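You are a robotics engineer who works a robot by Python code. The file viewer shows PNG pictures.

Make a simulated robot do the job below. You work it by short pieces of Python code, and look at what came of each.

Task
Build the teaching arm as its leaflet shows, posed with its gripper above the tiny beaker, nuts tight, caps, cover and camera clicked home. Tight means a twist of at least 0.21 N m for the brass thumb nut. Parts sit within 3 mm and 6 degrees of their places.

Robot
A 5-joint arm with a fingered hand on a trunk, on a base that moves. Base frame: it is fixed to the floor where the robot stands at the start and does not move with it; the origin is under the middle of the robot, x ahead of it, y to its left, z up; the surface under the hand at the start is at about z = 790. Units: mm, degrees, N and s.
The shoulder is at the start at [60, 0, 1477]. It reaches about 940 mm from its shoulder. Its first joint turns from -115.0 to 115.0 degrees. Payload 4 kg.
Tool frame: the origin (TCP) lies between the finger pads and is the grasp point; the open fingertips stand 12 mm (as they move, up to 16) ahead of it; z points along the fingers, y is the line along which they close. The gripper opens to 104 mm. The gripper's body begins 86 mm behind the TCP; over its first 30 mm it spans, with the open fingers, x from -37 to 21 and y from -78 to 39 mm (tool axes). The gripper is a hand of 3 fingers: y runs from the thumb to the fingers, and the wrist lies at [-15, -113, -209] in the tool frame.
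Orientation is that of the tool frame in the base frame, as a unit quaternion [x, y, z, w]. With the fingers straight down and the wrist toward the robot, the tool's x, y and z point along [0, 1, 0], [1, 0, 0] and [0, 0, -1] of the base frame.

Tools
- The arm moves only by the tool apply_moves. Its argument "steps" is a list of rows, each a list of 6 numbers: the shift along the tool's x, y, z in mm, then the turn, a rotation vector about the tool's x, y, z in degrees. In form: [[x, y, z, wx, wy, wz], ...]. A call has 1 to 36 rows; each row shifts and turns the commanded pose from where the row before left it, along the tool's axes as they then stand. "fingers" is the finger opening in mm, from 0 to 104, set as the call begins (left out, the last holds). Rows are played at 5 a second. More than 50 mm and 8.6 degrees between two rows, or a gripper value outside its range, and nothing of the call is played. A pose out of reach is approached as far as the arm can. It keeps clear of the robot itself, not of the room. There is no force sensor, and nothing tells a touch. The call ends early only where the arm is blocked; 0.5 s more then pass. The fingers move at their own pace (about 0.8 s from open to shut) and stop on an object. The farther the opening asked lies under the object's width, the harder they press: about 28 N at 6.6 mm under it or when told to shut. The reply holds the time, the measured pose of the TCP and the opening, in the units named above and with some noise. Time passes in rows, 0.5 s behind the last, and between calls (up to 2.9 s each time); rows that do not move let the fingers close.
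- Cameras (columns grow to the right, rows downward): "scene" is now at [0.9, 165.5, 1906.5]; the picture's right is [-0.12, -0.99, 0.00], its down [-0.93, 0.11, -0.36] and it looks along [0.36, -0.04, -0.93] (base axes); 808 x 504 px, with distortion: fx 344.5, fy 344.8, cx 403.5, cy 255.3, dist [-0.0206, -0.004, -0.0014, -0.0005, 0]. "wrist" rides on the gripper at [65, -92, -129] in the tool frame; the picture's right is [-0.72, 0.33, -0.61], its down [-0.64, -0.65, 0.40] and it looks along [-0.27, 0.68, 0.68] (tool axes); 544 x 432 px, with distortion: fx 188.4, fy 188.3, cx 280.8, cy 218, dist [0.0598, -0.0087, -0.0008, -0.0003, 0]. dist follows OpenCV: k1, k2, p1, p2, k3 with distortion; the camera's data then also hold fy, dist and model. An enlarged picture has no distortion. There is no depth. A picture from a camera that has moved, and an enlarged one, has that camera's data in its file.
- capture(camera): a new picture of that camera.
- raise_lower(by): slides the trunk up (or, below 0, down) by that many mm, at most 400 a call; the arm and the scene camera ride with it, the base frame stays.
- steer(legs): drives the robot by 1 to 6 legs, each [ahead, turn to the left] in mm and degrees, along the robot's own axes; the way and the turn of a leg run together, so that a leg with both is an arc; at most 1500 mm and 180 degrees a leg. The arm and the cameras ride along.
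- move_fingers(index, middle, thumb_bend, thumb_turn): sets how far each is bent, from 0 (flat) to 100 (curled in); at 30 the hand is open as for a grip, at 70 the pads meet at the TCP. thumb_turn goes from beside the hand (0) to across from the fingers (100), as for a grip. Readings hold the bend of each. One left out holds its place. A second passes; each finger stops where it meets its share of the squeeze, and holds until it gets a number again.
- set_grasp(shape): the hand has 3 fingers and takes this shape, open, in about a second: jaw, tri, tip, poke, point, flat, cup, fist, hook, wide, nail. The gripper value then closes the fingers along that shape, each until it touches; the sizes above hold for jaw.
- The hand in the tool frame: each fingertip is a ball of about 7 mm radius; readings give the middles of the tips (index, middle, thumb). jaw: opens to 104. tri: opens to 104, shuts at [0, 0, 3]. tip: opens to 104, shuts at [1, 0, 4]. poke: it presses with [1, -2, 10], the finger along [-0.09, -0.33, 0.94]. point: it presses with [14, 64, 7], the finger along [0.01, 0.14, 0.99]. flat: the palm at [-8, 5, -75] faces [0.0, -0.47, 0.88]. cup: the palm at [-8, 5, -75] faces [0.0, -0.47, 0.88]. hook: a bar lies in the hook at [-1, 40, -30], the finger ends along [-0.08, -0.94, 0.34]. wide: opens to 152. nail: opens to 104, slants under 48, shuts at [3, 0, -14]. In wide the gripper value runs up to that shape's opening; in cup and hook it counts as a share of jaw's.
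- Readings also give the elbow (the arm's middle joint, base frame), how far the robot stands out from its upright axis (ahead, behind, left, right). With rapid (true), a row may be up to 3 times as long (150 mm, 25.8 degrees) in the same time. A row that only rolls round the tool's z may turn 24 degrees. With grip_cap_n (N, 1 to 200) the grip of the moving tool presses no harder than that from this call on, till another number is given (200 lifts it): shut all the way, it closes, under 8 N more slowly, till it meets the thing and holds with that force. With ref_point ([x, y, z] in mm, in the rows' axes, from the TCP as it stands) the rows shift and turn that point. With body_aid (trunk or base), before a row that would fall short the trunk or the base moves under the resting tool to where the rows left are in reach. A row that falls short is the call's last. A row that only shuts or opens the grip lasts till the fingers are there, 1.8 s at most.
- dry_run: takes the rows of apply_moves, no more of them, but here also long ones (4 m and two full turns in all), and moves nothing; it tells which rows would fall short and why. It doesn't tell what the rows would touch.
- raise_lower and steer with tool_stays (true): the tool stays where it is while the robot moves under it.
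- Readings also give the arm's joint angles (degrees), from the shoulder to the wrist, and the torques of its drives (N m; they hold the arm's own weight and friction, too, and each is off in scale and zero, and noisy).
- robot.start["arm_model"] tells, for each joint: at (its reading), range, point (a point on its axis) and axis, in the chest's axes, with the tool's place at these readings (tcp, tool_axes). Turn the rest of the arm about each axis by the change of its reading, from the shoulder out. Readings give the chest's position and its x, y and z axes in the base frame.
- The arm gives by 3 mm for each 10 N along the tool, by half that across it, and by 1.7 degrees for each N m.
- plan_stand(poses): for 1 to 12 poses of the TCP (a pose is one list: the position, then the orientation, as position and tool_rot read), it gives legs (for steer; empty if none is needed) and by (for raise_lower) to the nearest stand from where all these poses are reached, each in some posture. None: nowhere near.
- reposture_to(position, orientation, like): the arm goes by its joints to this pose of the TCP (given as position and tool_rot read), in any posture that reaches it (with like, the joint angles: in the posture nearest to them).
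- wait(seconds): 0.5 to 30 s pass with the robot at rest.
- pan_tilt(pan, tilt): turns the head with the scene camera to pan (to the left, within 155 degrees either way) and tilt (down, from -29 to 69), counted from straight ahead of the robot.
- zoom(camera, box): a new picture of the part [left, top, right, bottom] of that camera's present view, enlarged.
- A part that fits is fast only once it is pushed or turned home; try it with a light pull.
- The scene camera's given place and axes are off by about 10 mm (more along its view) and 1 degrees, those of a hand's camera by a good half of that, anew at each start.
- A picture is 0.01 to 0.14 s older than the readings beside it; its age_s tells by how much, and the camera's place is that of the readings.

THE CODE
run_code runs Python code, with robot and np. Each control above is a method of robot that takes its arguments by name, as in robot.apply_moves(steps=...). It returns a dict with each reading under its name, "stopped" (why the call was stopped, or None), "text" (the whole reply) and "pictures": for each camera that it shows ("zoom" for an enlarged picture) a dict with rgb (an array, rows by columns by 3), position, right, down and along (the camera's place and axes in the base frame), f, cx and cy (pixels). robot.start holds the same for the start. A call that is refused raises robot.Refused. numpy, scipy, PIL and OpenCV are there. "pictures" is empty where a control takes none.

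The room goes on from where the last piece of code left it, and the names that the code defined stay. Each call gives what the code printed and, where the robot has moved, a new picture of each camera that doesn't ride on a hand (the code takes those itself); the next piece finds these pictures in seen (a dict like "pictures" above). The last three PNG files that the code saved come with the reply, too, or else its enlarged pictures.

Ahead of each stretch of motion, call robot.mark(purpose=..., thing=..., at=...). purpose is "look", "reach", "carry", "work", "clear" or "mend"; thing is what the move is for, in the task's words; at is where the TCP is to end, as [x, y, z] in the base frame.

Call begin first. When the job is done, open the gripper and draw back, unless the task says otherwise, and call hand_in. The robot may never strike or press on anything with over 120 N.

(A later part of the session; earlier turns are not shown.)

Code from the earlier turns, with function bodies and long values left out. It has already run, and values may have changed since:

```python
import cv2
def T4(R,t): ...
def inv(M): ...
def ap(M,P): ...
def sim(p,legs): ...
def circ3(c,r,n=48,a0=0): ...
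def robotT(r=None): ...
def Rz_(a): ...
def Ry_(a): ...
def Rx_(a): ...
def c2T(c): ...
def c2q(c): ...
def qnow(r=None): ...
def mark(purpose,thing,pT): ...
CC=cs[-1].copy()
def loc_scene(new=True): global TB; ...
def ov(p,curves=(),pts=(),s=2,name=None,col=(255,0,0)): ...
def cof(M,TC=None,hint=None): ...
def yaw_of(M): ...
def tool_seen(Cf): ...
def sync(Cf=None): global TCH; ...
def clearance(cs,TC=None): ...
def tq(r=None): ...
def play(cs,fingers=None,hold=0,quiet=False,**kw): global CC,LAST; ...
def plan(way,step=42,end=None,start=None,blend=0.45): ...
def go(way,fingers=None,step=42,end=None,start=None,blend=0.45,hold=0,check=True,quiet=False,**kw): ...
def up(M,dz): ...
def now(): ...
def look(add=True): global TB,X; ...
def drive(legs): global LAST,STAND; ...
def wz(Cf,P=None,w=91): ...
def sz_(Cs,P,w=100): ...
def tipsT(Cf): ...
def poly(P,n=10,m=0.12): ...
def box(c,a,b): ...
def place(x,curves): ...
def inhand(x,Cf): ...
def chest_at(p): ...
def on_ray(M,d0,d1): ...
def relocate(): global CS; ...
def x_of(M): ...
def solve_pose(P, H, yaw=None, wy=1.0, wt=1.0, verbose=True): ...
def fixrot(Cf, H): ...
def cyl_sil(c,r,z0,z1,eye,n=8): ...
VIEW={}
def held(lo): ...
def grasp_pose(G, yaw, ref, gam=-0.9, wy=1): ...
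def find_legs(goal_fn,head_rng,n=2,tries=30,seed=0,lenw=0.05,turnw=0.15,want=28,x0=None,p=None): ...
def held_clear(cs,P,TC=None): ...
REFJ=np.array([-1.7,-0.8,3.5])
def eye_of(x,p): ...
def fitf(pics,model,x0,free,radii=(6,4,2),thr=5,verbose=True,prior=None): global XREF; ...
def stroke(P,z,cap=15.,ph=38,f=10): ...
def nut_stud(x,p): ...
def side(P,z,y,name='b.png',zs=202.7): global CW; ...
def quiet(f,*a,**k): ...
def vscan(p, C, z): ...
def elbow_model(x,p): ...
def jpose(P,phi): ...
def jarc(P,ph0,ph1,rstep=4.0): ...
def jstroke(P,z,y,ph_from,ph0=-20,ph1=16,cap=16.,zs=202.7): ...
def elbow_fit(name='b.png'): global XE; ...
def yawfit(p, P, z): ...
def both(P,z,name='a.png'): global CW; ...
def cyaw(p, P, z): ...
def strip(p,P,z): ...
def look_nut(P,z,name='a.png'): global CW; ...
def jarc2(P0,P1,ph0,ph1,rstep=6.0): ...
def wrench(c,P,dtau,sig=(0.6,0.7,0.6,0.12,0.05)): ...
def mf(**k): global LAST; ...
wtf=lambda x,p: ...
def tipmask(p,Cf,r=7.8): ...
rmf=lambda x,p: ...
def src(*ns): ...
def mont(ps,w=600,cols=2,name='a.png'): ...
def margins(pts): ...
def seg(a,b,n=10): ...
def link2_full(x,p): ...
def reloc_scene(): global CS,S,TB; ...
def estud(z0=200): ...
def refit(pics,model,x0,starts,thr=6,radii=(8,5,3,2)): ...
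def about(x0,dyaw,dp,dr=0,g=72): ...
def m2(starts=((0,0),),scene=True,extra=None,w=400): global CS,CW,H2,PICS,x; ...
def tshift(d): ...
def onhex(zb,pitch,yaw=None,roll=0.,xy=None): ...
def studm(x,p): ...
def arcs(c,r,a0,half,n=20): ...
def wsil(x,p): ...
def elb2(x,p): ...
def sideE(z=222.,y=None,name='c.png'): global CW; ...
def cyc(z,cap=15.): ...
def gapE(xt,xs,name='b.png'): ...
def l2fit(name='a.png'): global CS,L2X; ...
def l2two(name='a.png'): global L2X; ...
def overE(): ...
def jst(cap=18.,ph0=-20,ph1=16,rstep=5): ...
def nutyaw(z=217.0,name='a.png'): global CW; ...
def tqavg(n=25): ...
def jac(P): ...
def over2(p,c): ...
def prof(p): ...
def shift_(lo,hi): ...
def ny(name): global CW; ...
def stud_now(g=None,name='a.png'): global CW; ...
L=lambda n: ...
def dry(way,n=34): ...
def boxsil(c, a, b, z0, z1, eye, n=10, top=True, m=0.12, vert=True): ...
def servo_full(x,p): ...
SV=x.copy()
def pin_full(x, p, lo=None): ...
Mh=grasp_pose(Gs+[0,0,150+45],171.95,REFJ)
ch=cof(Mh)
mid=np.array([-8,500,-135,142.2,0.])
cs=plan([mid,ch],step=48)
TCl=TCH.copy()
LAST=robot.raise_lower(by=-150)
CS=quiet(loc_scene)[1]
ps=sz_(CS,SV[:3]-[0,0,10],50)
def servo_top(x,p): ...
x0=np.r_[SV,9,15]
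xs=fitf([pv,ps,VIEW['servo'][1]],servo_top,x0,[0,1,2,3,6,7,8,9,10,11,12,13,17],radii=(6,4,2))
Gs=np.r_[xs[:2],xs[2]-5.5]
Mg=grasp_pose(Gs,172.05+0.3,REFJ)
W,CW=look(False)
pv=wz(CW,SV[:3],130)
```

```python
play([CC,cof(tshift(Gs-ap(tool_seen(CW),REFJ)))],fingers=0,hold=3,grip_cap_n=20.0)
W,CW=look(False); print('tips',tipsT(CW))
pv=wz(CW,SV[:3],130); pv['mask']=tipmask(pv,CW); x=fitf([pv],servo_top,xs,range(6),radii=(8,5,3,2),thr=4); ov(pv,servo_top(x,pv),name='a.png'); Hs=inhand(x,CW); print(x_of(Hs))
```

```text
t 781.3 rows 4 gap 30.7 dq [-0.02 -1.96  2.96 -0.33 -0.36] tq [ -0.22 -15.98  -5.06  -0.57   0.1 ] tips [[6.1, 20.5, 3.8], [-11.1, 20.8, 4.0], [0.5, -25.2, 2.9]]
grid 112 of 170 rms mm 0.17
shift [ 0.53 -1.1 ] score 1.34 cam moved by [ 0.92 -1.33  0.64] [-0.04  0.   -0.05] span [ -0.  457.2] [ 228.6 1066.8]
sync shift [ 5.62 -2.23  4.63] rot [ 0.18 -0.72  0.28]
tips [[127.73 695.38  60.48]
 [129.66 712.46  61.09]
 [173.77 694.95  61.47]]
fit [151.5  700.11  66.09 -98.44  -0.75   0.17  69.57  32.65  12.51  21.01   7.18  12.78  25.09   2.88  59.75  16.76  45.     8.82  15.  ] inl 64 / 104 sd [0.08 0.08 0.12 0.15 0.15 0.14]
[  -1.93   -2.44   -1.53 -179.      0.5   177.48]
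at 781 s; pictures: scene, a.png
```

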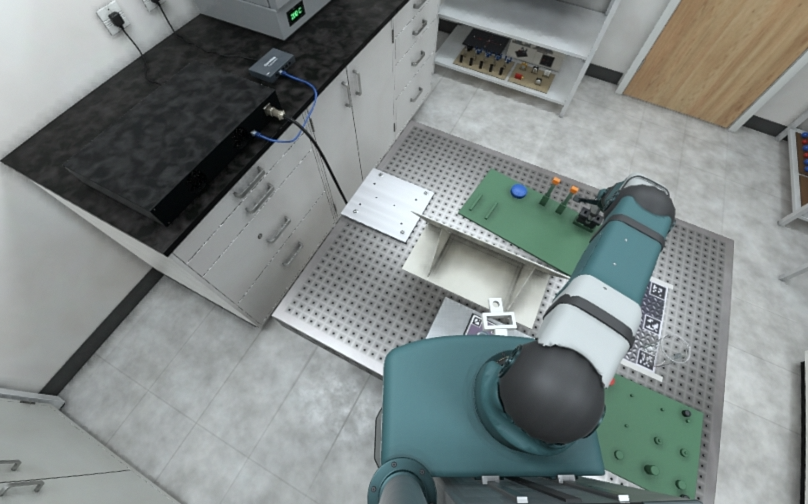

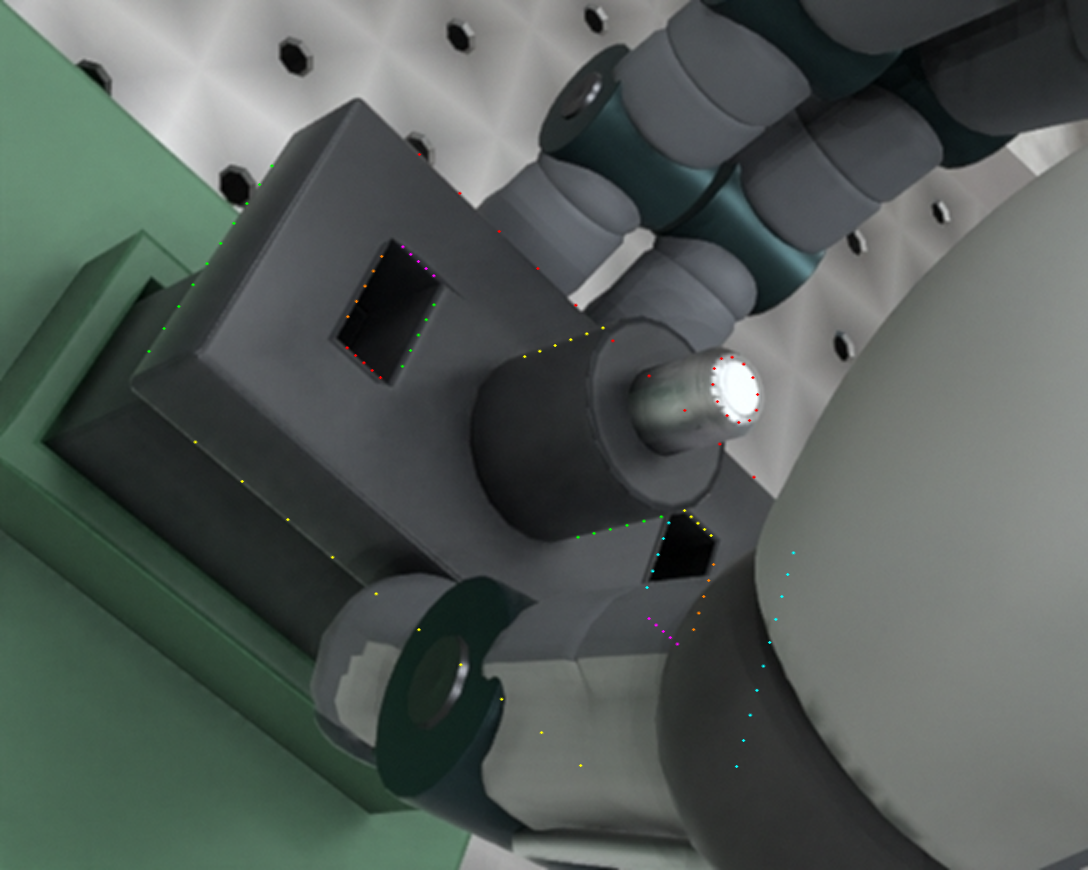

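```python
Hs=fixrot(CW,Hs); Mq=T4(Rz_(-60.5),[669.6,533.8,212.4])@inv(Hs)
l2=find_legs(on_ray(Mq,310,420),(190,222),n=2,want=22); pq=sim(robotT(),l2)[-1]; TCq=chest_at(pq)
cq=cof(up(Mq,140),TCq); print(cq,c2q(cq),(TCH@c2T(cq))[:3,3])
mark('carry','servo',Mq[:3,3])
a=cof(tshift([0,0,32])); b=cof(tshift([10,0,170]))
cs=plan([a,b,cq],step=42,start=8); Pt=ap(Hs,np.array(box([0,0,-58],58,22)+box([0,0,0],70,33))); print(clearance(cs),held_clear(cs,Pt),len(cs))
print(np.array([(TCH@c2T(c))[:3,3] for c in cs]).round(1))
```

```text
legs [[-179.3, 22.1], [-135.1, -6.9]] ({'leg': 21, 'column': 25, 'bench': 130}, array([1147.39,  808.89, -137.99])) miss [0.12 0.  ]
[-14.8  381.48  16.27 142.79  -3.73] [ 14.8   22.5  126.02  -5.73  -3.73] [382.63 458.15 350.77]
{'pins': (55, 'palm')} {'leaflet': 124, 'post': 350, 'bigbeaker': 375, 'pins': 57, 'beaker': 356, 'link1': 328, 'link2': 245} 15
[[148.8 698.6  64.5]
 [148.8 698.6  79.1]
 [149.6 698.6 107.4]
 [152.5 698.6 146.9]
 [155.9 697.7 187.3]
 [165.3 684.2 224. ]
 [182.  656.9 248.5]
 [202.8 625.  262.3]
 [225.7 594.  275.3]
 [250.5 564.7 288.4]
 [277.2 537.2 301.9]
 [305.6 511.6 315.6]
 [335.7 488.2 329.6]
 [364.1 469.2 342.5]
 [382.6 458.2 350.8]]
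at 781 s; pictures: none, as the robot has not moved
```

```python
play(cs); held(24)
W,CW=look(); x0=np.r_[x_of(tool_seen(CW)@Hs),xs[6:]]
pv=wz(CW,x0[:3]-[0,0,15],150); pv['mask']=tipmask(pv,CW); CS=quiet(loc_scene)[1]; ps=sz_(CS,x0[:3]-[0,0,20],80)
x=fitf([pv],servo_top,x0,range(6),radii=(8,5,3,2),thr=4); ov(pv,servo_top(x,pv),name='a.png'); ov(ps,servo_top(x,ps),s=1.5,name='b.png'); print(x_of(inhand(x,CW)))
```

```text
t 784.7 rows 14 gap 27.1 dq [-0.2  -1.6  -0.02  2.53  0.13] tq [-1.04 -9.48 -5.21 -0.73  0.17] tips [[6.5, 20.2, 3.7], [-11.2, 20.4, 4.8], [0.1, -22.6, 3.0]]
grid 440 of 504 rms mm 0.26
shift [-2.13 -0.32] score 1.63 cam moved by [ 0.69 -0.84  1.76] [0.02 0.11 0.08] span [0. 0.] [ 406.4 1143. ]
sync shift [ 4.93 -2.02  7.5 ] rot [ 0.23 -0.86  0.09]
fit [382.18 460.41 355.39 -75.52   1.4   -0.5   69.57  32.65  12.51  21.01   7.18  12.78  25.09   2.88  59.75  16.76  45.     8.82  15.  ] inl 68 / 104 sd [0.12 0.05 0.13 0.17 0.16 0.15]
[  -2.21   -1.16   -1.67 -179.39   -0.68  177.24]
at 785 s; pictures: scene, a.png, b.png
```

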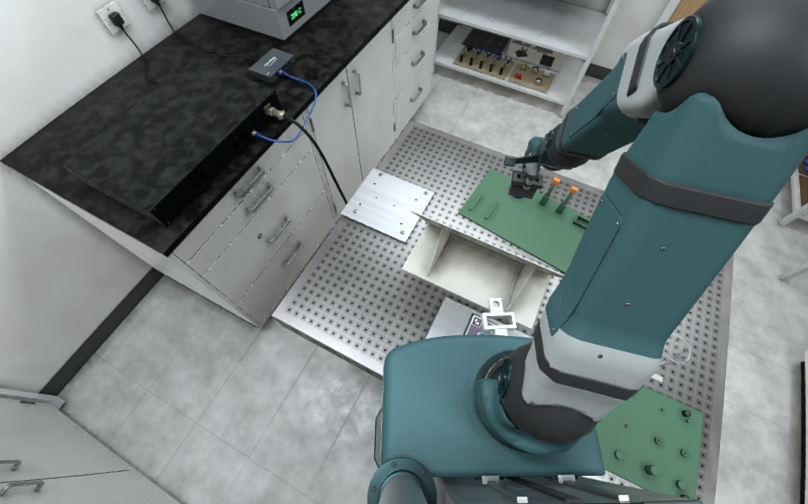

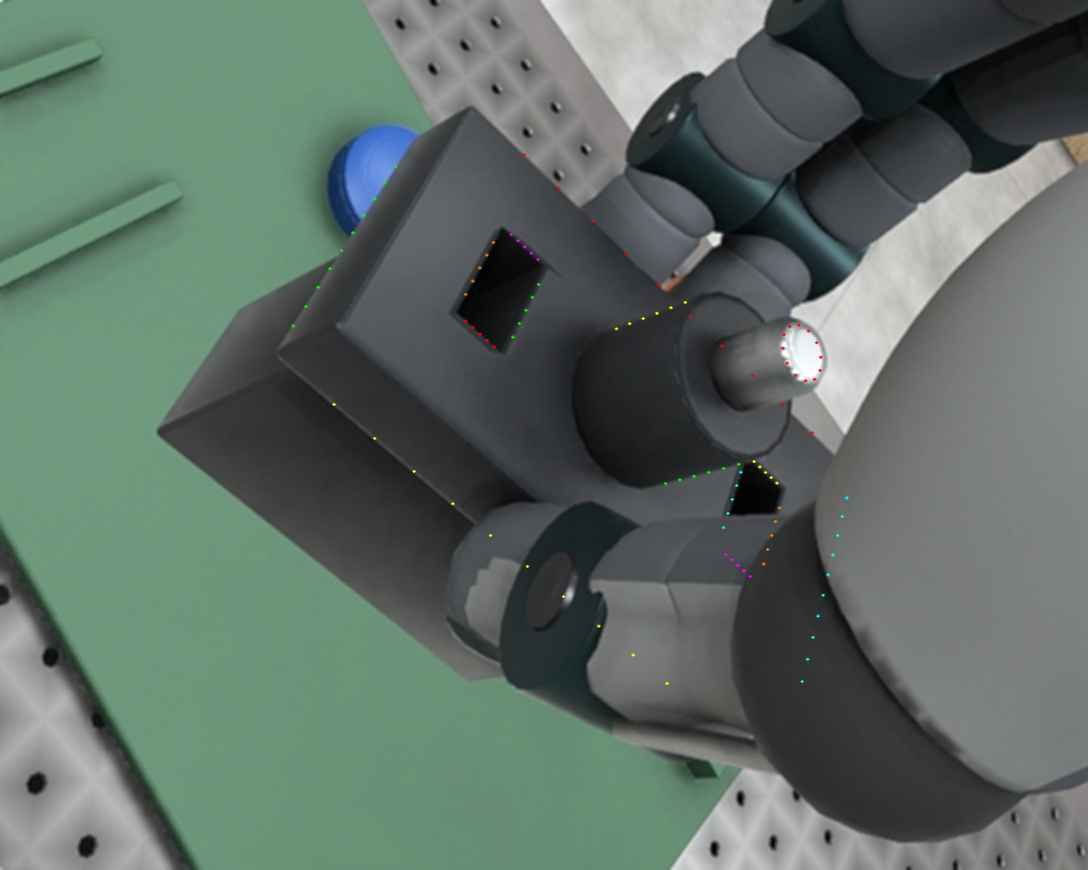

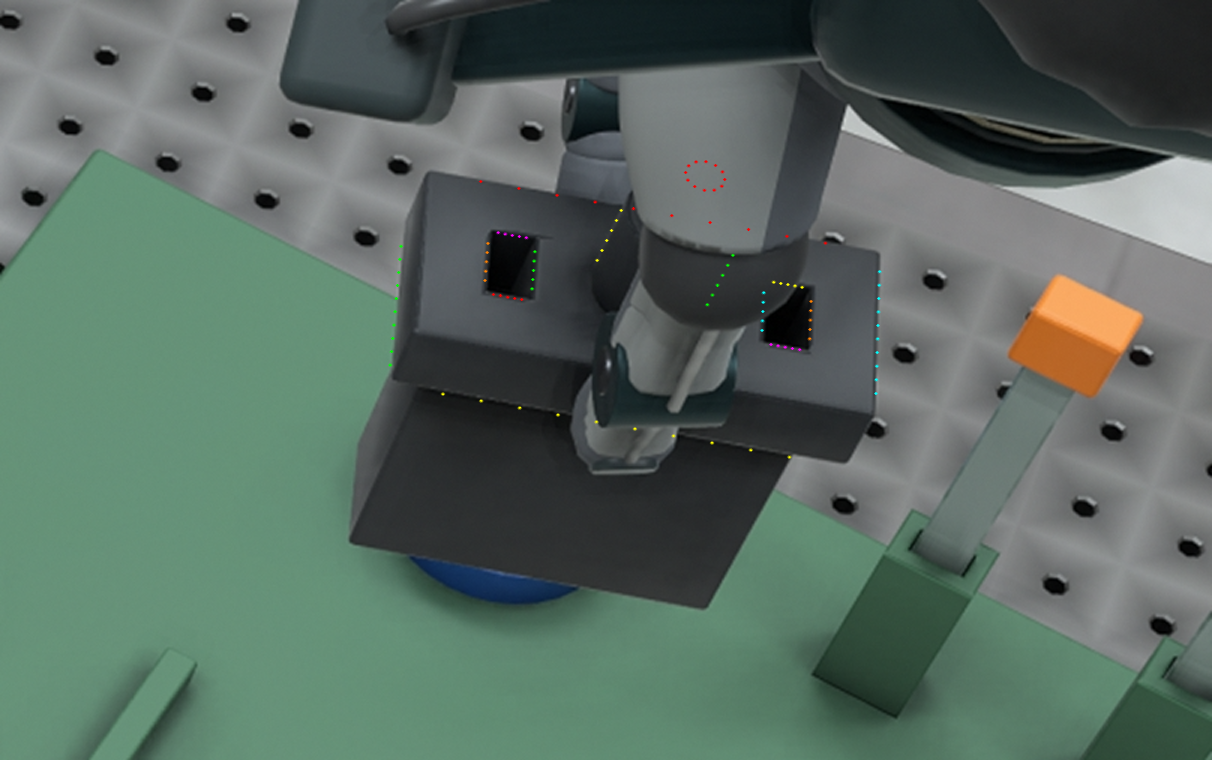

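```python
def servo3(x,p):
    a,b,t,hx,ha,hb,zs,rs,ba,bb,bh,rb,zb=x[6:19]; eye=eye_of(x,p)
    cv=boxsil([0,0],a,b,-t,0,eye,vert=False)+poly(box([hx,0,0],ha,hb),5,0.2)+poly(box([-hx,0,0],ha,hb),5,0.2)+[circ3([0,0,zs],rs,12)]
    cv+=cyl_sil([0,0],rb,2,zb-2,eye,6)
    cv+=boxsil([0,0],ba,bb,-bh,-t-16,eye,top=False)
    V=np.array(box([0,0,-bh],ba,bb))
    for i in range(4):
        u,v=V[i],V[(i+1)%4]; nn=np.array([v[1]-u[1],u[0]-v[0]])
        if nn@(eye[:2]-(u+v)[:2]/2)>0: cv.append(u+(v-u)*np.linspace(.08,.92,14)[:,None])
    return place(x[:6],cv)
def polymask(p,pts,s):
    m=np.zeros(p['rgb'].shape[:2],np.uint8); cv2.fillPoly(m,[(np.array(pts)/s).round().astype(np.int32)],1); return m>0
ps['mask']=polymask(ps,[(550,0),(860,0),(830,260),(740,430),(680,485),(565,480),(585,300),(550,200)],1.5)
x1=x.copy(); x1[14:17]=[57.5,21.5,54]
x1=fitf([pv,ps],servo3,x1,[0,1,2,3,4,5,14,15,16],radii=(16,10,6,3,2),thr=4)
ov(pv,servo3(x1,pv),name='a.png'); ov(ps,servo3(x1,ps),s=1.5,name='b.png'); SV3=x1.copy(); Hs=inhand(x1,CW); print(x_of(Hs))
Hs=fixrot(CW,Hs); Mq=T4(Rz_(-60.5),[669.6,533.8,212.4])@inv(Hs)
l2=find_legs(on_ray(Mq,330,420),(190,222),n=2,want=22); pq=sim(robotT(),l2)[-1]; TCq=chest_at(pq); print(cof(up(Mq,140),TCq),CC)
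```

```text
Traceback (most recent call last):
  File "code290", line 15, in <module>
    x1=fitf([pv,ps],servo3,x1,[0,1,2,3,4,5,14,15,16],radii=(16,10,6,3,2),thr=4)
  File "code130", line 20, in fitf
    XREF=np.array(x0,float); x=edgefit(pics,model,x0,free=free,radii=radii,thr=thr,verbose=False,prior=prior)
                               ~~~~~~~^^^^^^^^^^^^^^^^^^^^^^^^^^^^^^^^^^^^^^^^^^^^^^^^^^^^^^^^^^^^^^^^^^^^^^^
  File "code35", line 23, in edgefit
    sol=least_squares(f,x[free],loss='cauchy',f_scale=max(0.5,R/5)); x[free]=sol.x
  File "code35", line 20, in f
    for p,(E,N,ok) in zip(pics,data): out.append((((proj(p,np.vstack(mod(xx,p)))-E)*N).sum(1))[ok])
                                                    ~~~~~~~~~~~~~~~~~~~~~~~~~~~~^~
ValueError: operands could not be broadcast together with shapes (166,2) (152,2)
at 785 s; pictures: none, as the robot has not moved
```

```python
def servo3(x,p):
    a,b,t,hx,ha,hb,zs,rs,ba,bb,bh,rb,zb=x[6:19]; eye=eye_of(x,p)
    cv=boxsil([0,0],a,b,-t,0,eye,vert=False)+poly(box([hx,0,0],ha,hb),5,0.2)+poly(box([-hx,0,0],ha,hb),5,0.2)+[circ3([0,0,zs],rs,12)]
    cv+=cyl_sil([0,0],rb,2,zb-2,eye,6)
    bd=boxsil([0,0],58,22,-bh,-t-16,eye,top=False)
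    V=np.array(box([0,0,-bh],58,22))
    for i in range(4):
        u,v=V[i],V[(i+1)%4]; nn=np.array([v[1]-u[1],u[0]-v[0]])
        if nn@(eye[:2]-(u+v)[:2]/2)>0: bd.append(u+(v-u)*np.linspace(.08,.92,14)[:,None])
    return place(x[:6],cv+[c*[ba/58,bb/22,1] for c in bd])
best=[]
for bh in (48,52,56):
    x1=x.copy(); x1[14:17]=[57.5,21.5,bh]
    best.append(fitf([pv,ps],servo3,x1,[0,1,2,3,4,5,14,15,16],radii=(12,8,5,3,2),thr=4))
x1=best[1]
ov(pv,servo3(x1,pv),name='a.png'); ov(ps,servo3(x1,ps),s=1.5,name='b.png')
```

```text
fit [382.05 460.45 355.39 -75.5    1.54  -0.76  69.57  32.65  12.51  21.01   7.18  12.78  25.09   2.88  57.56  21.73  55.96   8.82  15.  ] inl 182 / 304 sd [0.09 0.04 0.1  0.1  0.11 0.07 0.06 0.15 0.15]
fit [381.99 460.5  355.31 -75.48   1.57  -0.83  69.57  32.65  12.51  21.01   7.18  12.78  25.09   2.88  57.52  21.73  55.89   8.82  15.  ] inl 194 / 304 sd [0.1  0.04 0.11 0.1  0.12 0.08 0.07 0.15 0.16]
fit [382.07 460.47 355.4  -75.53   1.52  -0.77  69.57  32.65  12.51  21.01   7.18  12.78  25.09   2.88  57.53  21.72  55.97   8.82  15.  ] inl 183 / 304 sd [0.09 0.04 0.1  0.1  0.11 0.07 0.07 0.15 0.15]
at 785 s; pictures: a.png, b.png
```

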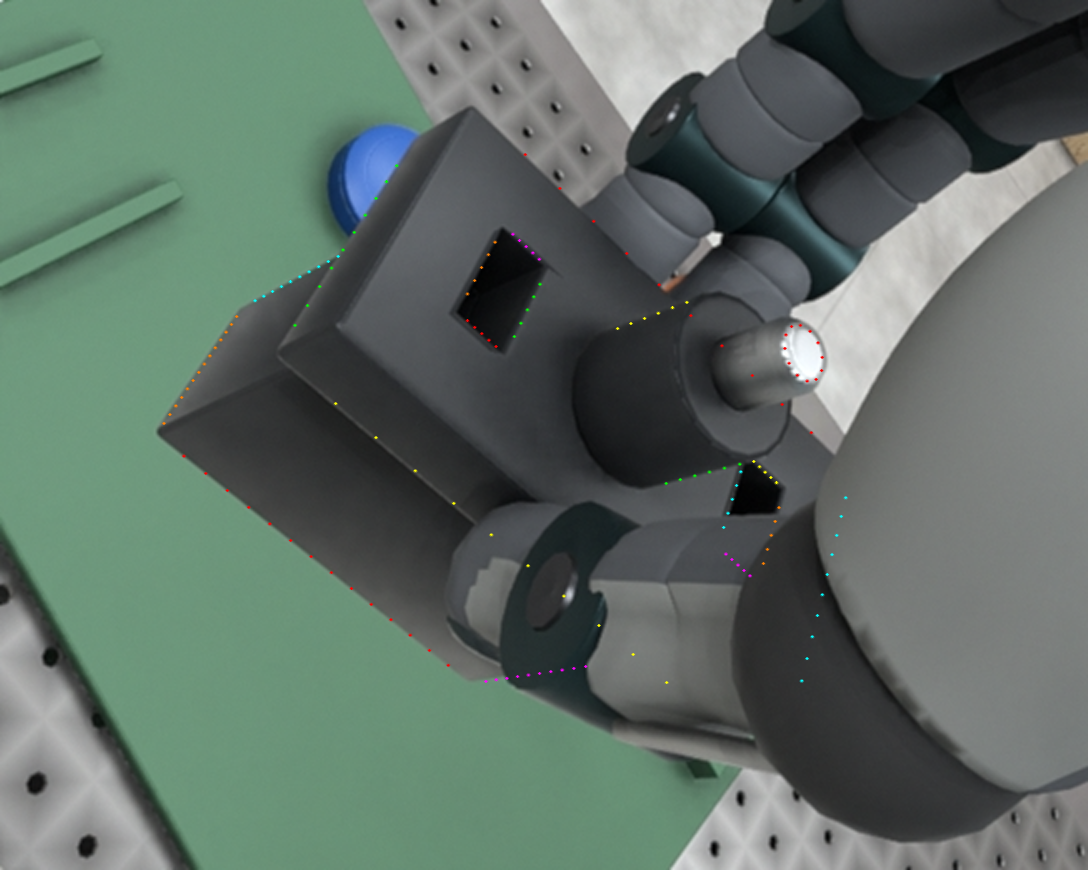

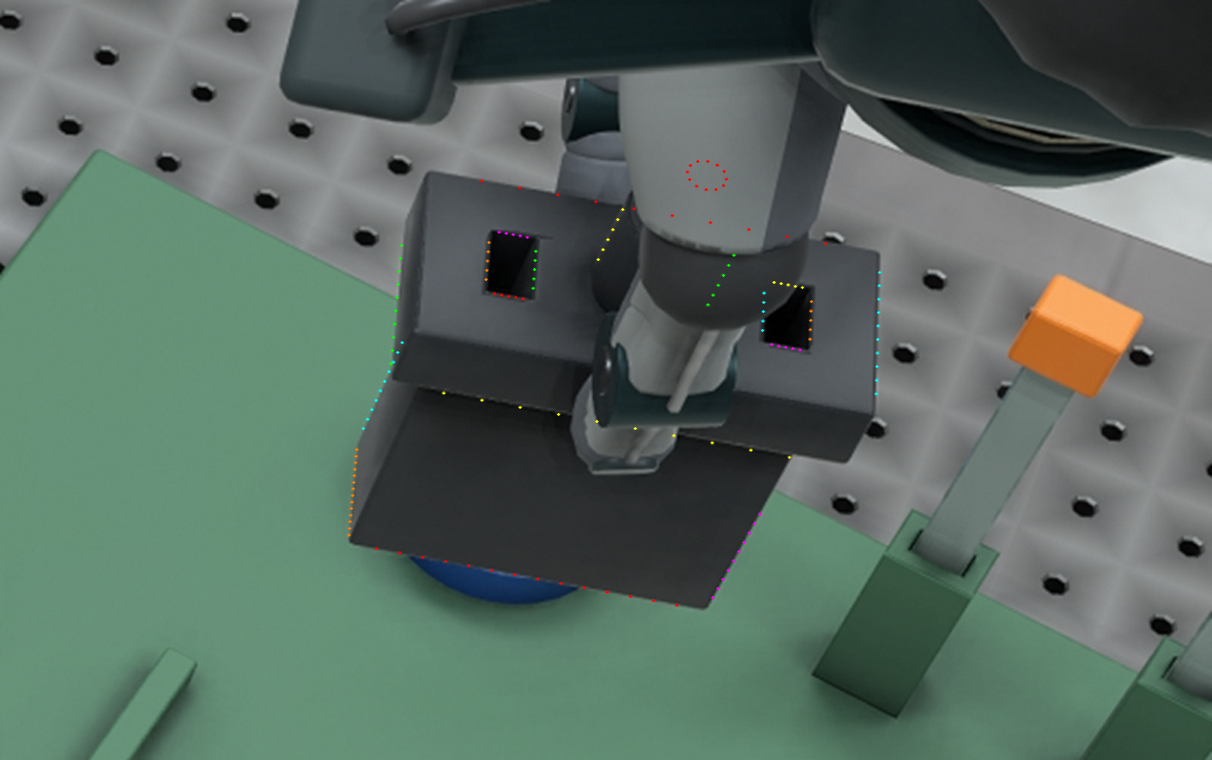

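```python
SV3=x1.copy(); Hs=fixrot(CW,inhand(x1,CW))
pl=sz_(CS,[660,528,200],70)
def slot_model(x,p):
    # origin: slot centre on the frame's top; x along the link
    ix,iy,ox,oy,cx,rc,zt,tw,tx,z0=x[6:16]; eye=eye_of(x,p); s=np.sign(eye[1])
    cv=poly(box([0,0,0],ix,iy),10)+[seg([-ox/2+3,-s*oy/2,0],[ox/2-3,-s*oy/2,0]),seg([-ox/2+3,s*oy/2,z0 if abs(eye[1])>oy/2+5 else 0],[ox/2-3,s*oy/2,z0 if abs(eye[1])>oy/2+5 else 0])]
    cv+=[seg([ox/2,-oy/2+3,0],[ox/2,oy/2-3,0],14),circ3([cx,0,zt],rc,20),seg([ox/2+10,-s*tw/2,zt],[tx-2,-s*tw/2,zt]),seg([tx,-tw/2+3,zt],[tx,tw/2-3,zt])]
    return place(x[:6],cv)
x0=np.r_[669.6,533.8,200.2,-150.6,0,0,22.59,58.51,38.48,73,41.9,8.46,-8.48,29.83,57.9,-19.9]
SL=fitf([pl,VIEW['pre10'][2]],slot_model,x0,range(6),radii=(8,5,3,2),thr=4)
SL=fitf([pl,VIEW['pre10'][2]],slot_model,SL,list(range(6))+[6,7,8,9,10,11,12,13,14],radii=(3,2),thr=4)
mont([ov(p,slot_model(SL,p),s=1.5) for p in (pl,VIEW['pre10'][2])],w=1100,cols=1)
Mq=T4(Rz_(SL[3]+90),SL[:3]+[0,0,12.5])@inv(Hs)
l2=find_legs(on_ray(Mq,330,420),(190,222),n=2,want=22); pq=sim(robotT(),l2)[-1]; TCq=chest_at(pq); print(cof(up(Mq,140),TCq),CC)
```

```text
fit [ 668.49  535.14  201.29 -151.2    -0.62   -0.22   22.59   58.51   38.48   73.     41.9     8.46   -8.48   29.83   57.9   -19.9 ] inl 184 / 228 sd [0.11 0.03 0.25 0.04 0.12 0.08]
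fit [ 668.02  535.17  200.33 -151.21    0.27    0.51   22.85   58.84   37.79   73.8    41.88    8.65   -7.38   29.83   57.83  -19.9 ] inl 225 / 228 sd [0.1  0.04 0.23 0.08 0.19 0.43 0.07 0.08 0.13 0.07 0.13 0.03 0.32 0.12 0.17]
legs [[-153.1, 19.1], [-127.9, -3.9]] ({'leg': 21, 'column': 24, 'bench': 151}, array([1126.38,  782.11, -137.99])) miss [0.11 0.  ]
[-16.66 344.17  10.67 141.18  -4.96] [-14.8  381.48  16.27 142.79  -3.73]
at 785 s; pictures: a.png
```

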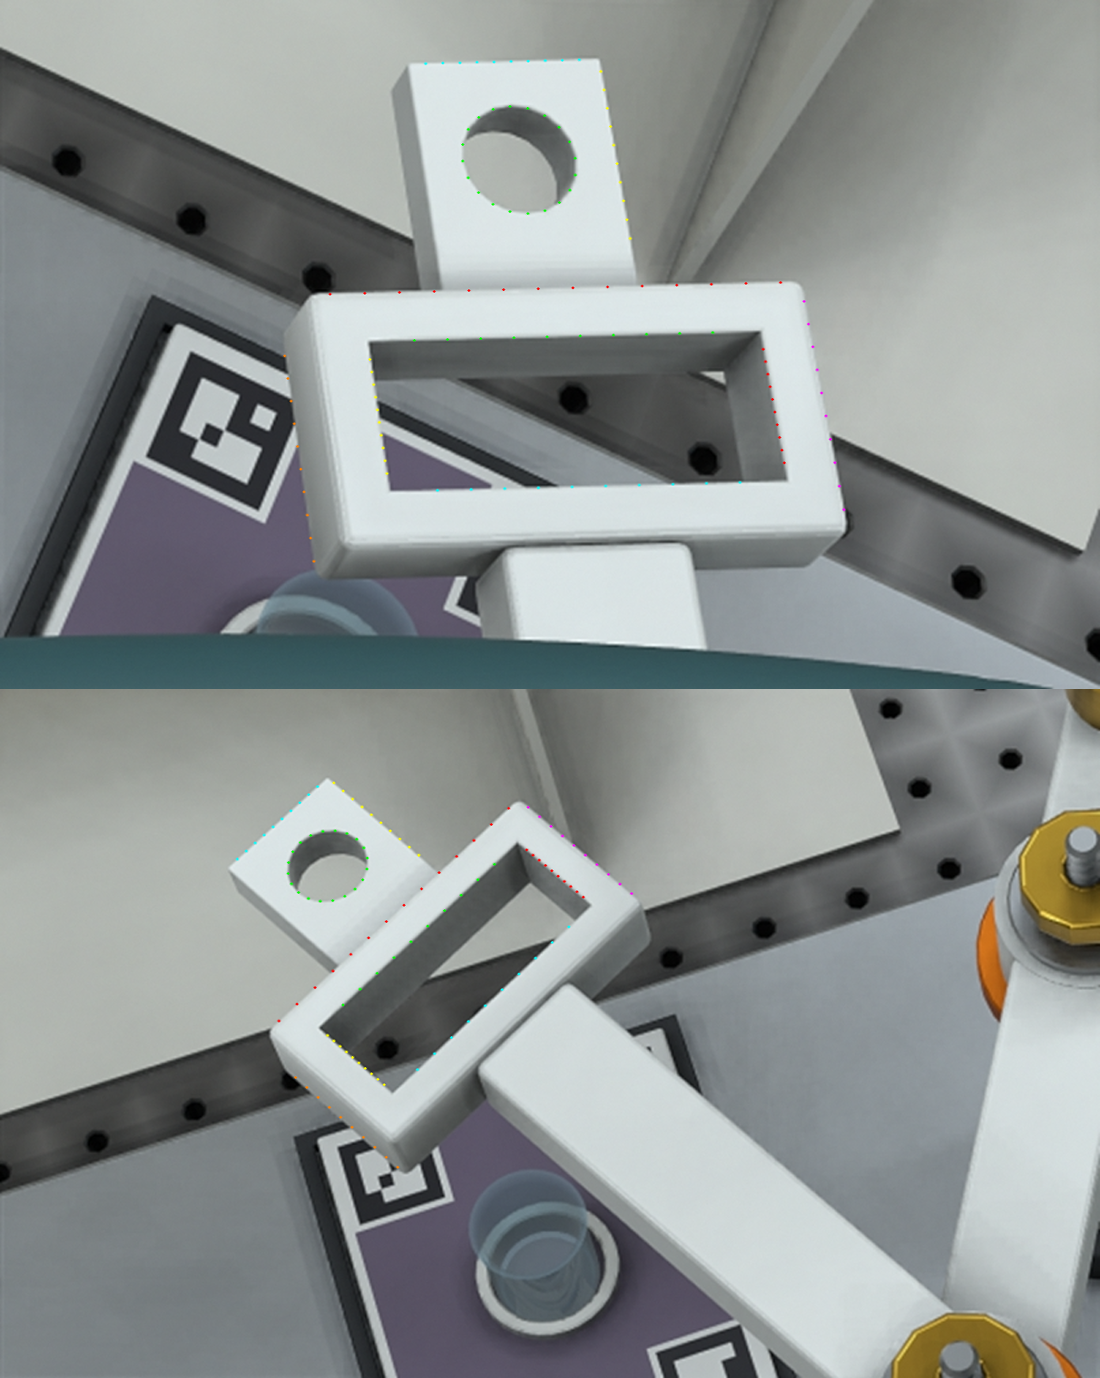

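```python
mark('carry','servo',Mq[:3,3])
drive(l2); held(24); quiet(relocate); W,CW=look(False)
x0=np.r_[x_of(now()@Hs),SV3[6:]]
pv=wz(CW,x0[:3]-[0,0,15],150); pv['mask']=tipmask(pv,CW)
x=fitf([pv],servo3,x0,range(6),radii=(8,5,3,2),thr=4); ov(pv,servo3(x,pv),name='a.png'); Hs=fixrot(CW,inhand(x,CW)); print(x_of(Hs))
M=solve_pose(SL[:3]+[0,0,56+8],Hs,SL[3]+90,wy=1); print(cof(M))
pw=wz(CW,SL[:3],90); ov(pw,slot_model(SL,pw),name='b.png')
```

```text
t 787.5 None {} [1126.52  782.03 -137.75]
robot [1128.19  780.54 -137.74] res [[-0.    0.   -0.03 -2.08  0.74 -0.45]
 [-0.01 -0.05 -0.04  0.38  0.08  0.34]]
grid 416 of 482 rms mm 0.25
shift [-0.2  -0.09] score 1.78 cam moved by [ 0.63 -0.11  0.1 ] [-0.03  0.05 -0.04] span [0. 0.] [ 838.2 1143. ]
sync shift [ 3.15 -0.27  6.13] rot [ 0.55 -0.5   0.43]
fit [653.55 502.7  354.81 -59.45   1.26  -0.66  69.57  32.65  12.51  21.01   7.18  12.78  25.09   2.88  57.52  21.73  55.89   8.82  15.  ] inl 107 / 152 sd [0.11 0.03 0.12 0.1  0.06 0.06]
[ -2.17  -1.17  -1.81 179.83  -1.4  177.09]
part [668.02 535.17 264.33 -61.26   0.     0.07] hand tilt [-2.97 -1.4 ]
[-17.44 349.19 -76.69 141.5   -4.78]
at 788 s; pictures: scene, a.png, b.png
```

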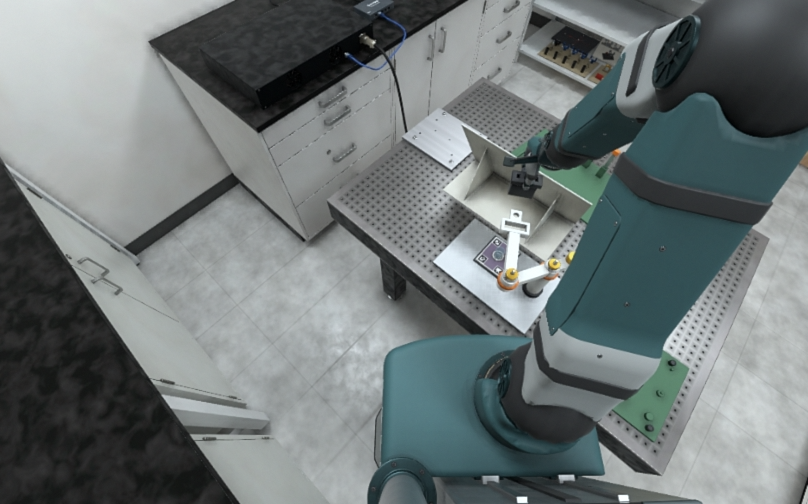

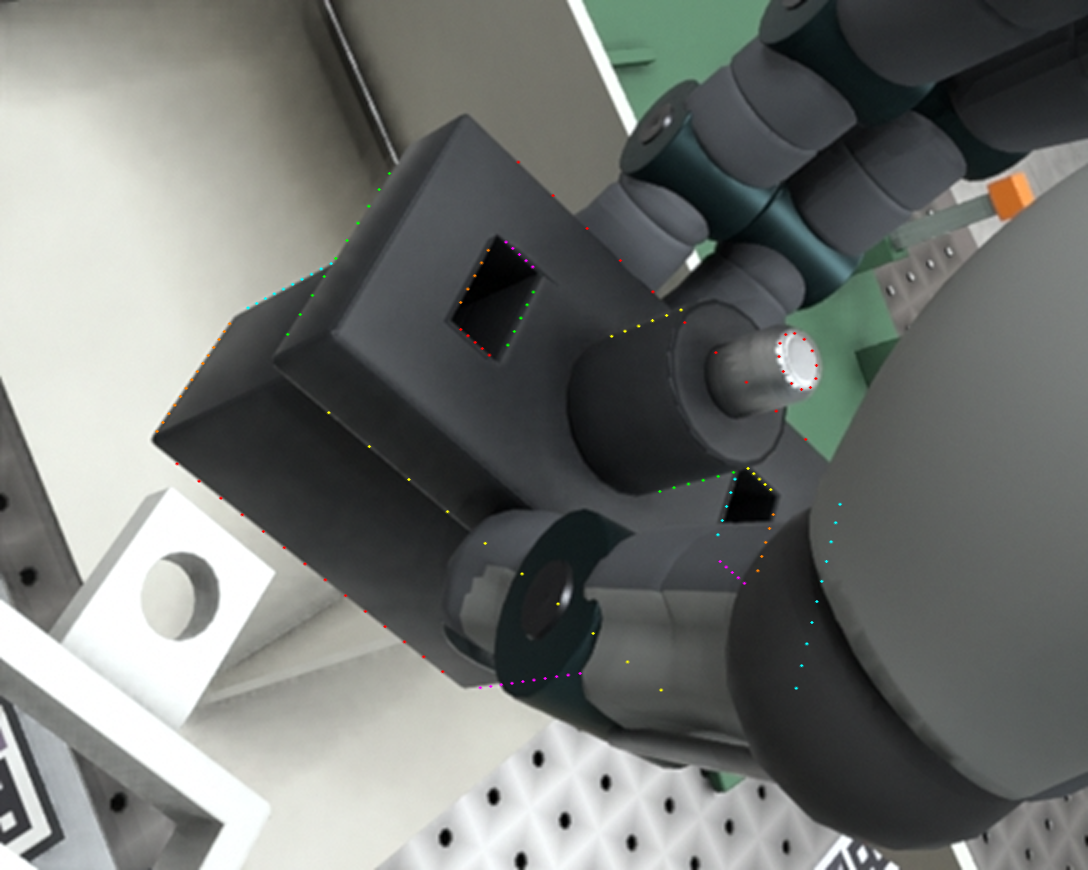

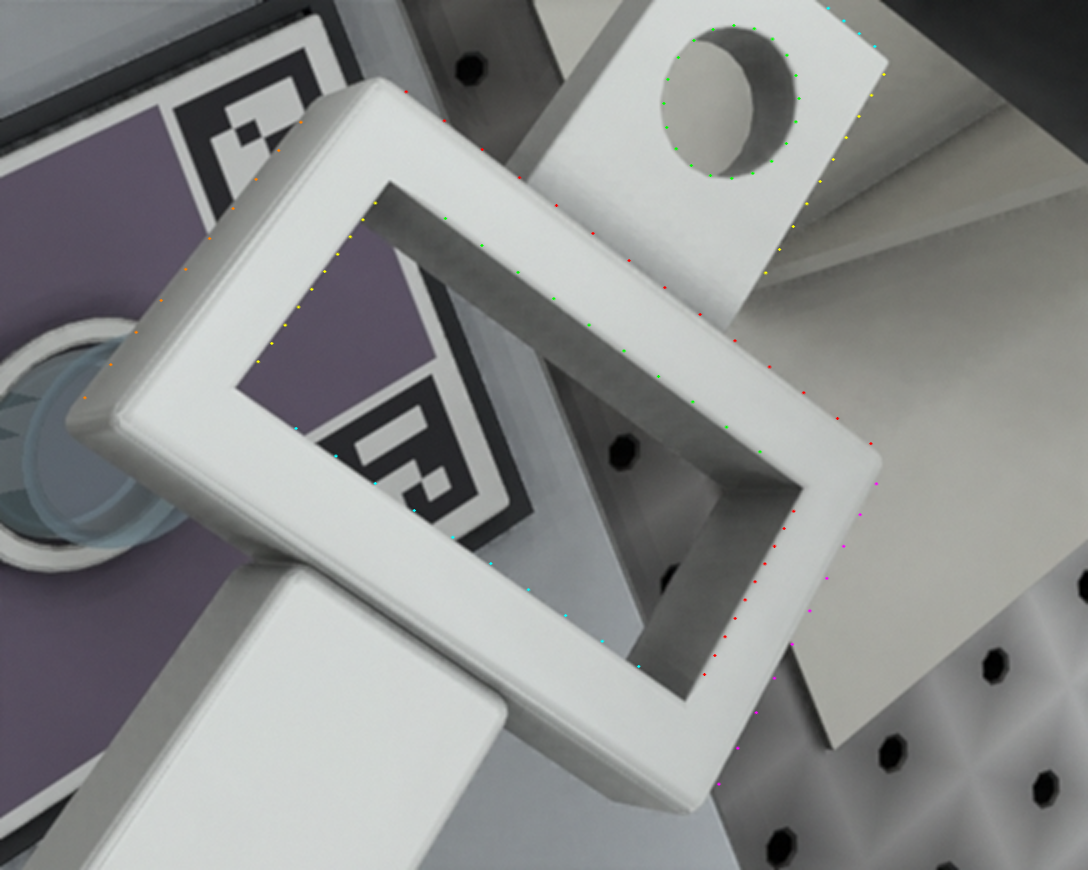

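```python
CS=quiet(loc_scene)[1]; pl2=sz_(CS,[660,528,200],70); VIEW['slot']=[pl,VIEW['pre10'][2],pw,pl2]
SL=fitf(VIEW['slot'],slot_model,SL,list(range(6))+[6,7,8,9,10,11,12,13,14],radii=(4,3,2),thr=4)
M=solve_pose(SL[:3]+[0,0,56+8],Hs,SL[3]+90,wy=1)
go([up(M,25),M],step=30,end=8)
def both(H,w=150,ws=80,scene=True):
    global CW,CS,pv,ps
    W,CW=quiet(look,False); x0=np.r_[x_of(now()@H),SV3[6:]]
    pv=wz(CW,x0[:3]-[0,0,32],w); pv['mask']=tipmask(pv,CW); CS=quiet(loc_scene)[1]; ps=sz_(CS,x0[:3]-[0,0,35],ws); ps['mask']=tipmask(ps,CW,9)
    x=fitf([pv,ps] if scene else [pv],servo3,x0,range(6),radii=(8,5,3,2),thr=4,verbose=False); print('servo',x[:6])
    ov(pv,servo3(x,pv)+slot_model(SL,pv),name='a.png'); ov(ps,servo3(x,ps)+slot_model(SL,ps),s=1.5,name='b.png')
    Ms=inv(T4(Rz_(SL[3]+90)@np.eye(3),SL[:3]))@T4(Rz_(x[3])@Rx_(x[4])@Ry_(x[5]),x[:3]); print('bottom rel. slot',ap(Ms,[0,0,-55.9]),'angles',x_of(Ms)[3:])
    return x,fixrot(CW,inhand(x,CW))
x,Hs=both(Hs)
```

```text
fit [ 667.87  535.17  199.74 -151.29    0.24    0.32   22.85   58.98   37.63   74.03   41.89    8.65   -7.52   29.75   57.88  -19.9 ] inl 409 / 456 sd [0.06 0.02 0.1  0.05 0.11 0.25 0.06 0.05 0.1  0.05 0.08 0.02 0.2  0.09 0.11]
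part [667.87 535.17 263.74 -61.31   0.     0.04] hand tilt [-2.94 -1.41]
clear {'leaflet': (111, 'palm'), 'link2': (105, 'palm')}
t 789.0 rows 5 gap 27.2 dq [-0.25 -2.11  0.92  1.8  -0.37] tq [ -0.66 -10.07  -3.28  -0.9    0.1 ] tips [[6.5, 20.2, 3.7], [-11.2, 20.4, 4.8], [0.1, -22.6, 3.0]]
servo [669.16 536.49 265.14 -61.23  -0.2    0.08]
bottom rel. slot [-0.61  1.58  9.51] angles [ 0.06 -0.2   0.08]
at 789 s; pictures: scene, a.png, b.png
```

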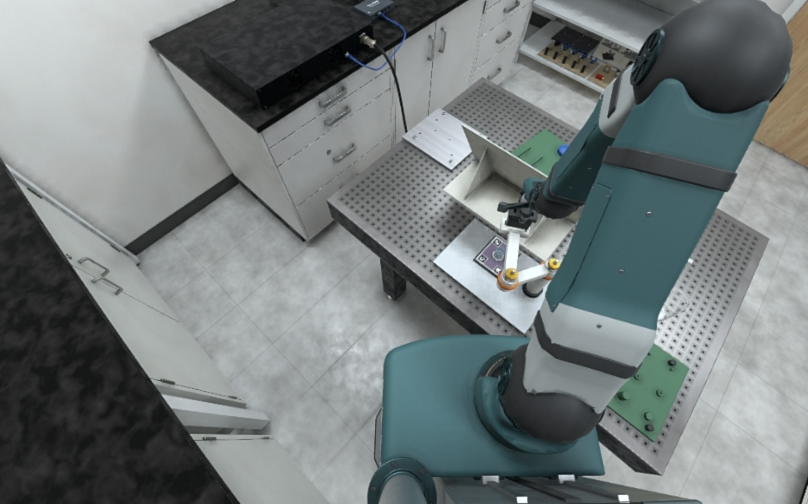

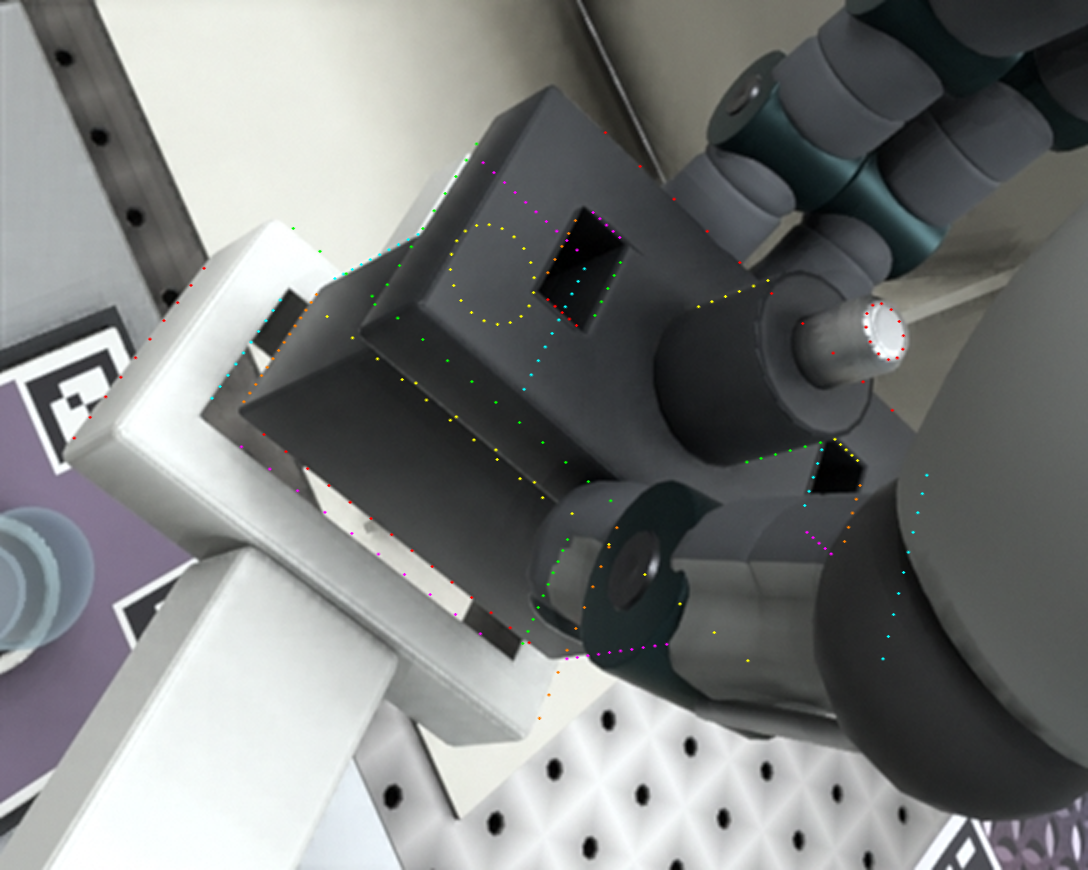

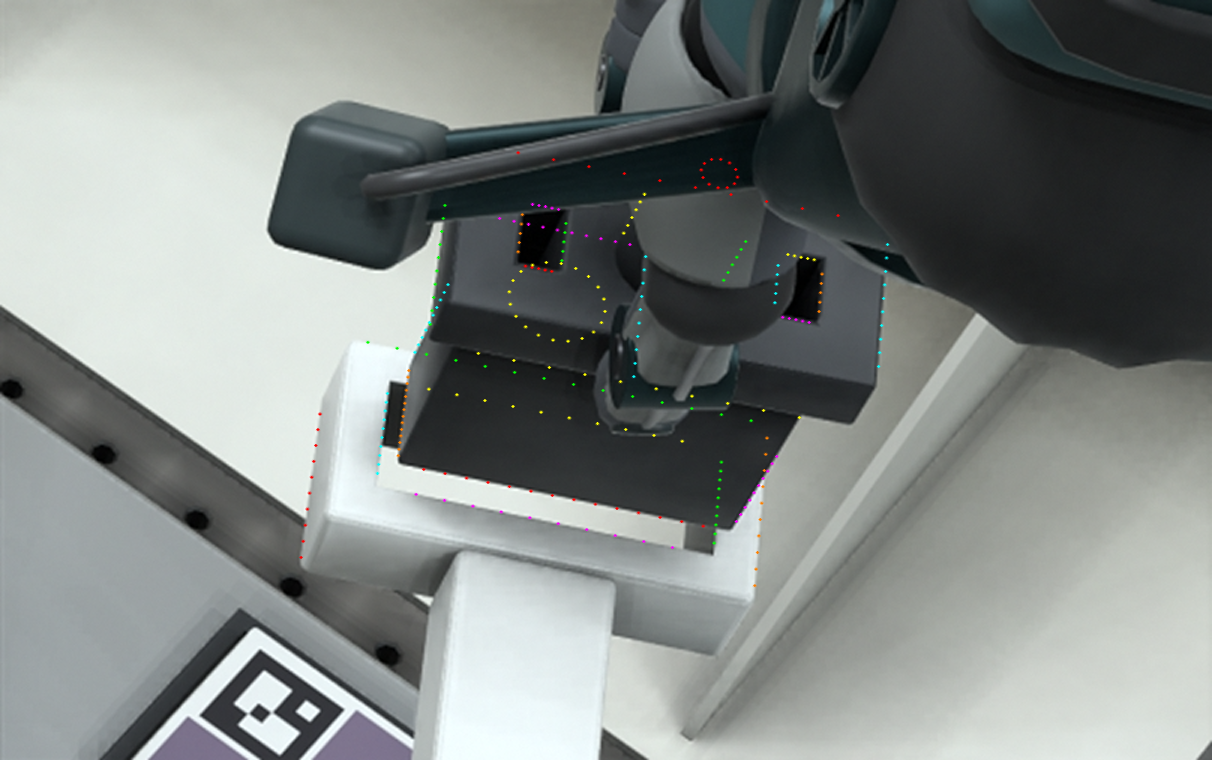

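```python
Ms_=T4(Rz_(x[3])@Rx_(x[4])@Ry_(x[5]),x[:3]); bot=ap(Ms_,[0,0,-55.9])
go([tshift(SL[:3]+[0,0,2.2]-bot)],step=4,quiet=True,hold=1); print(tq())
x,Hs=both(Hs)
```

```text
[ -0.09 -10.63  -3.04  -0.74   0.09]
servo [668.17 535.58 257.73 -60.48  -0.04  -0.38]
bottom rel. slot [0.15 0.44 2.09] angles [ 0.81 -0.04 -0.38]
at 790 s; pictures: scene, a.png, b.png
```

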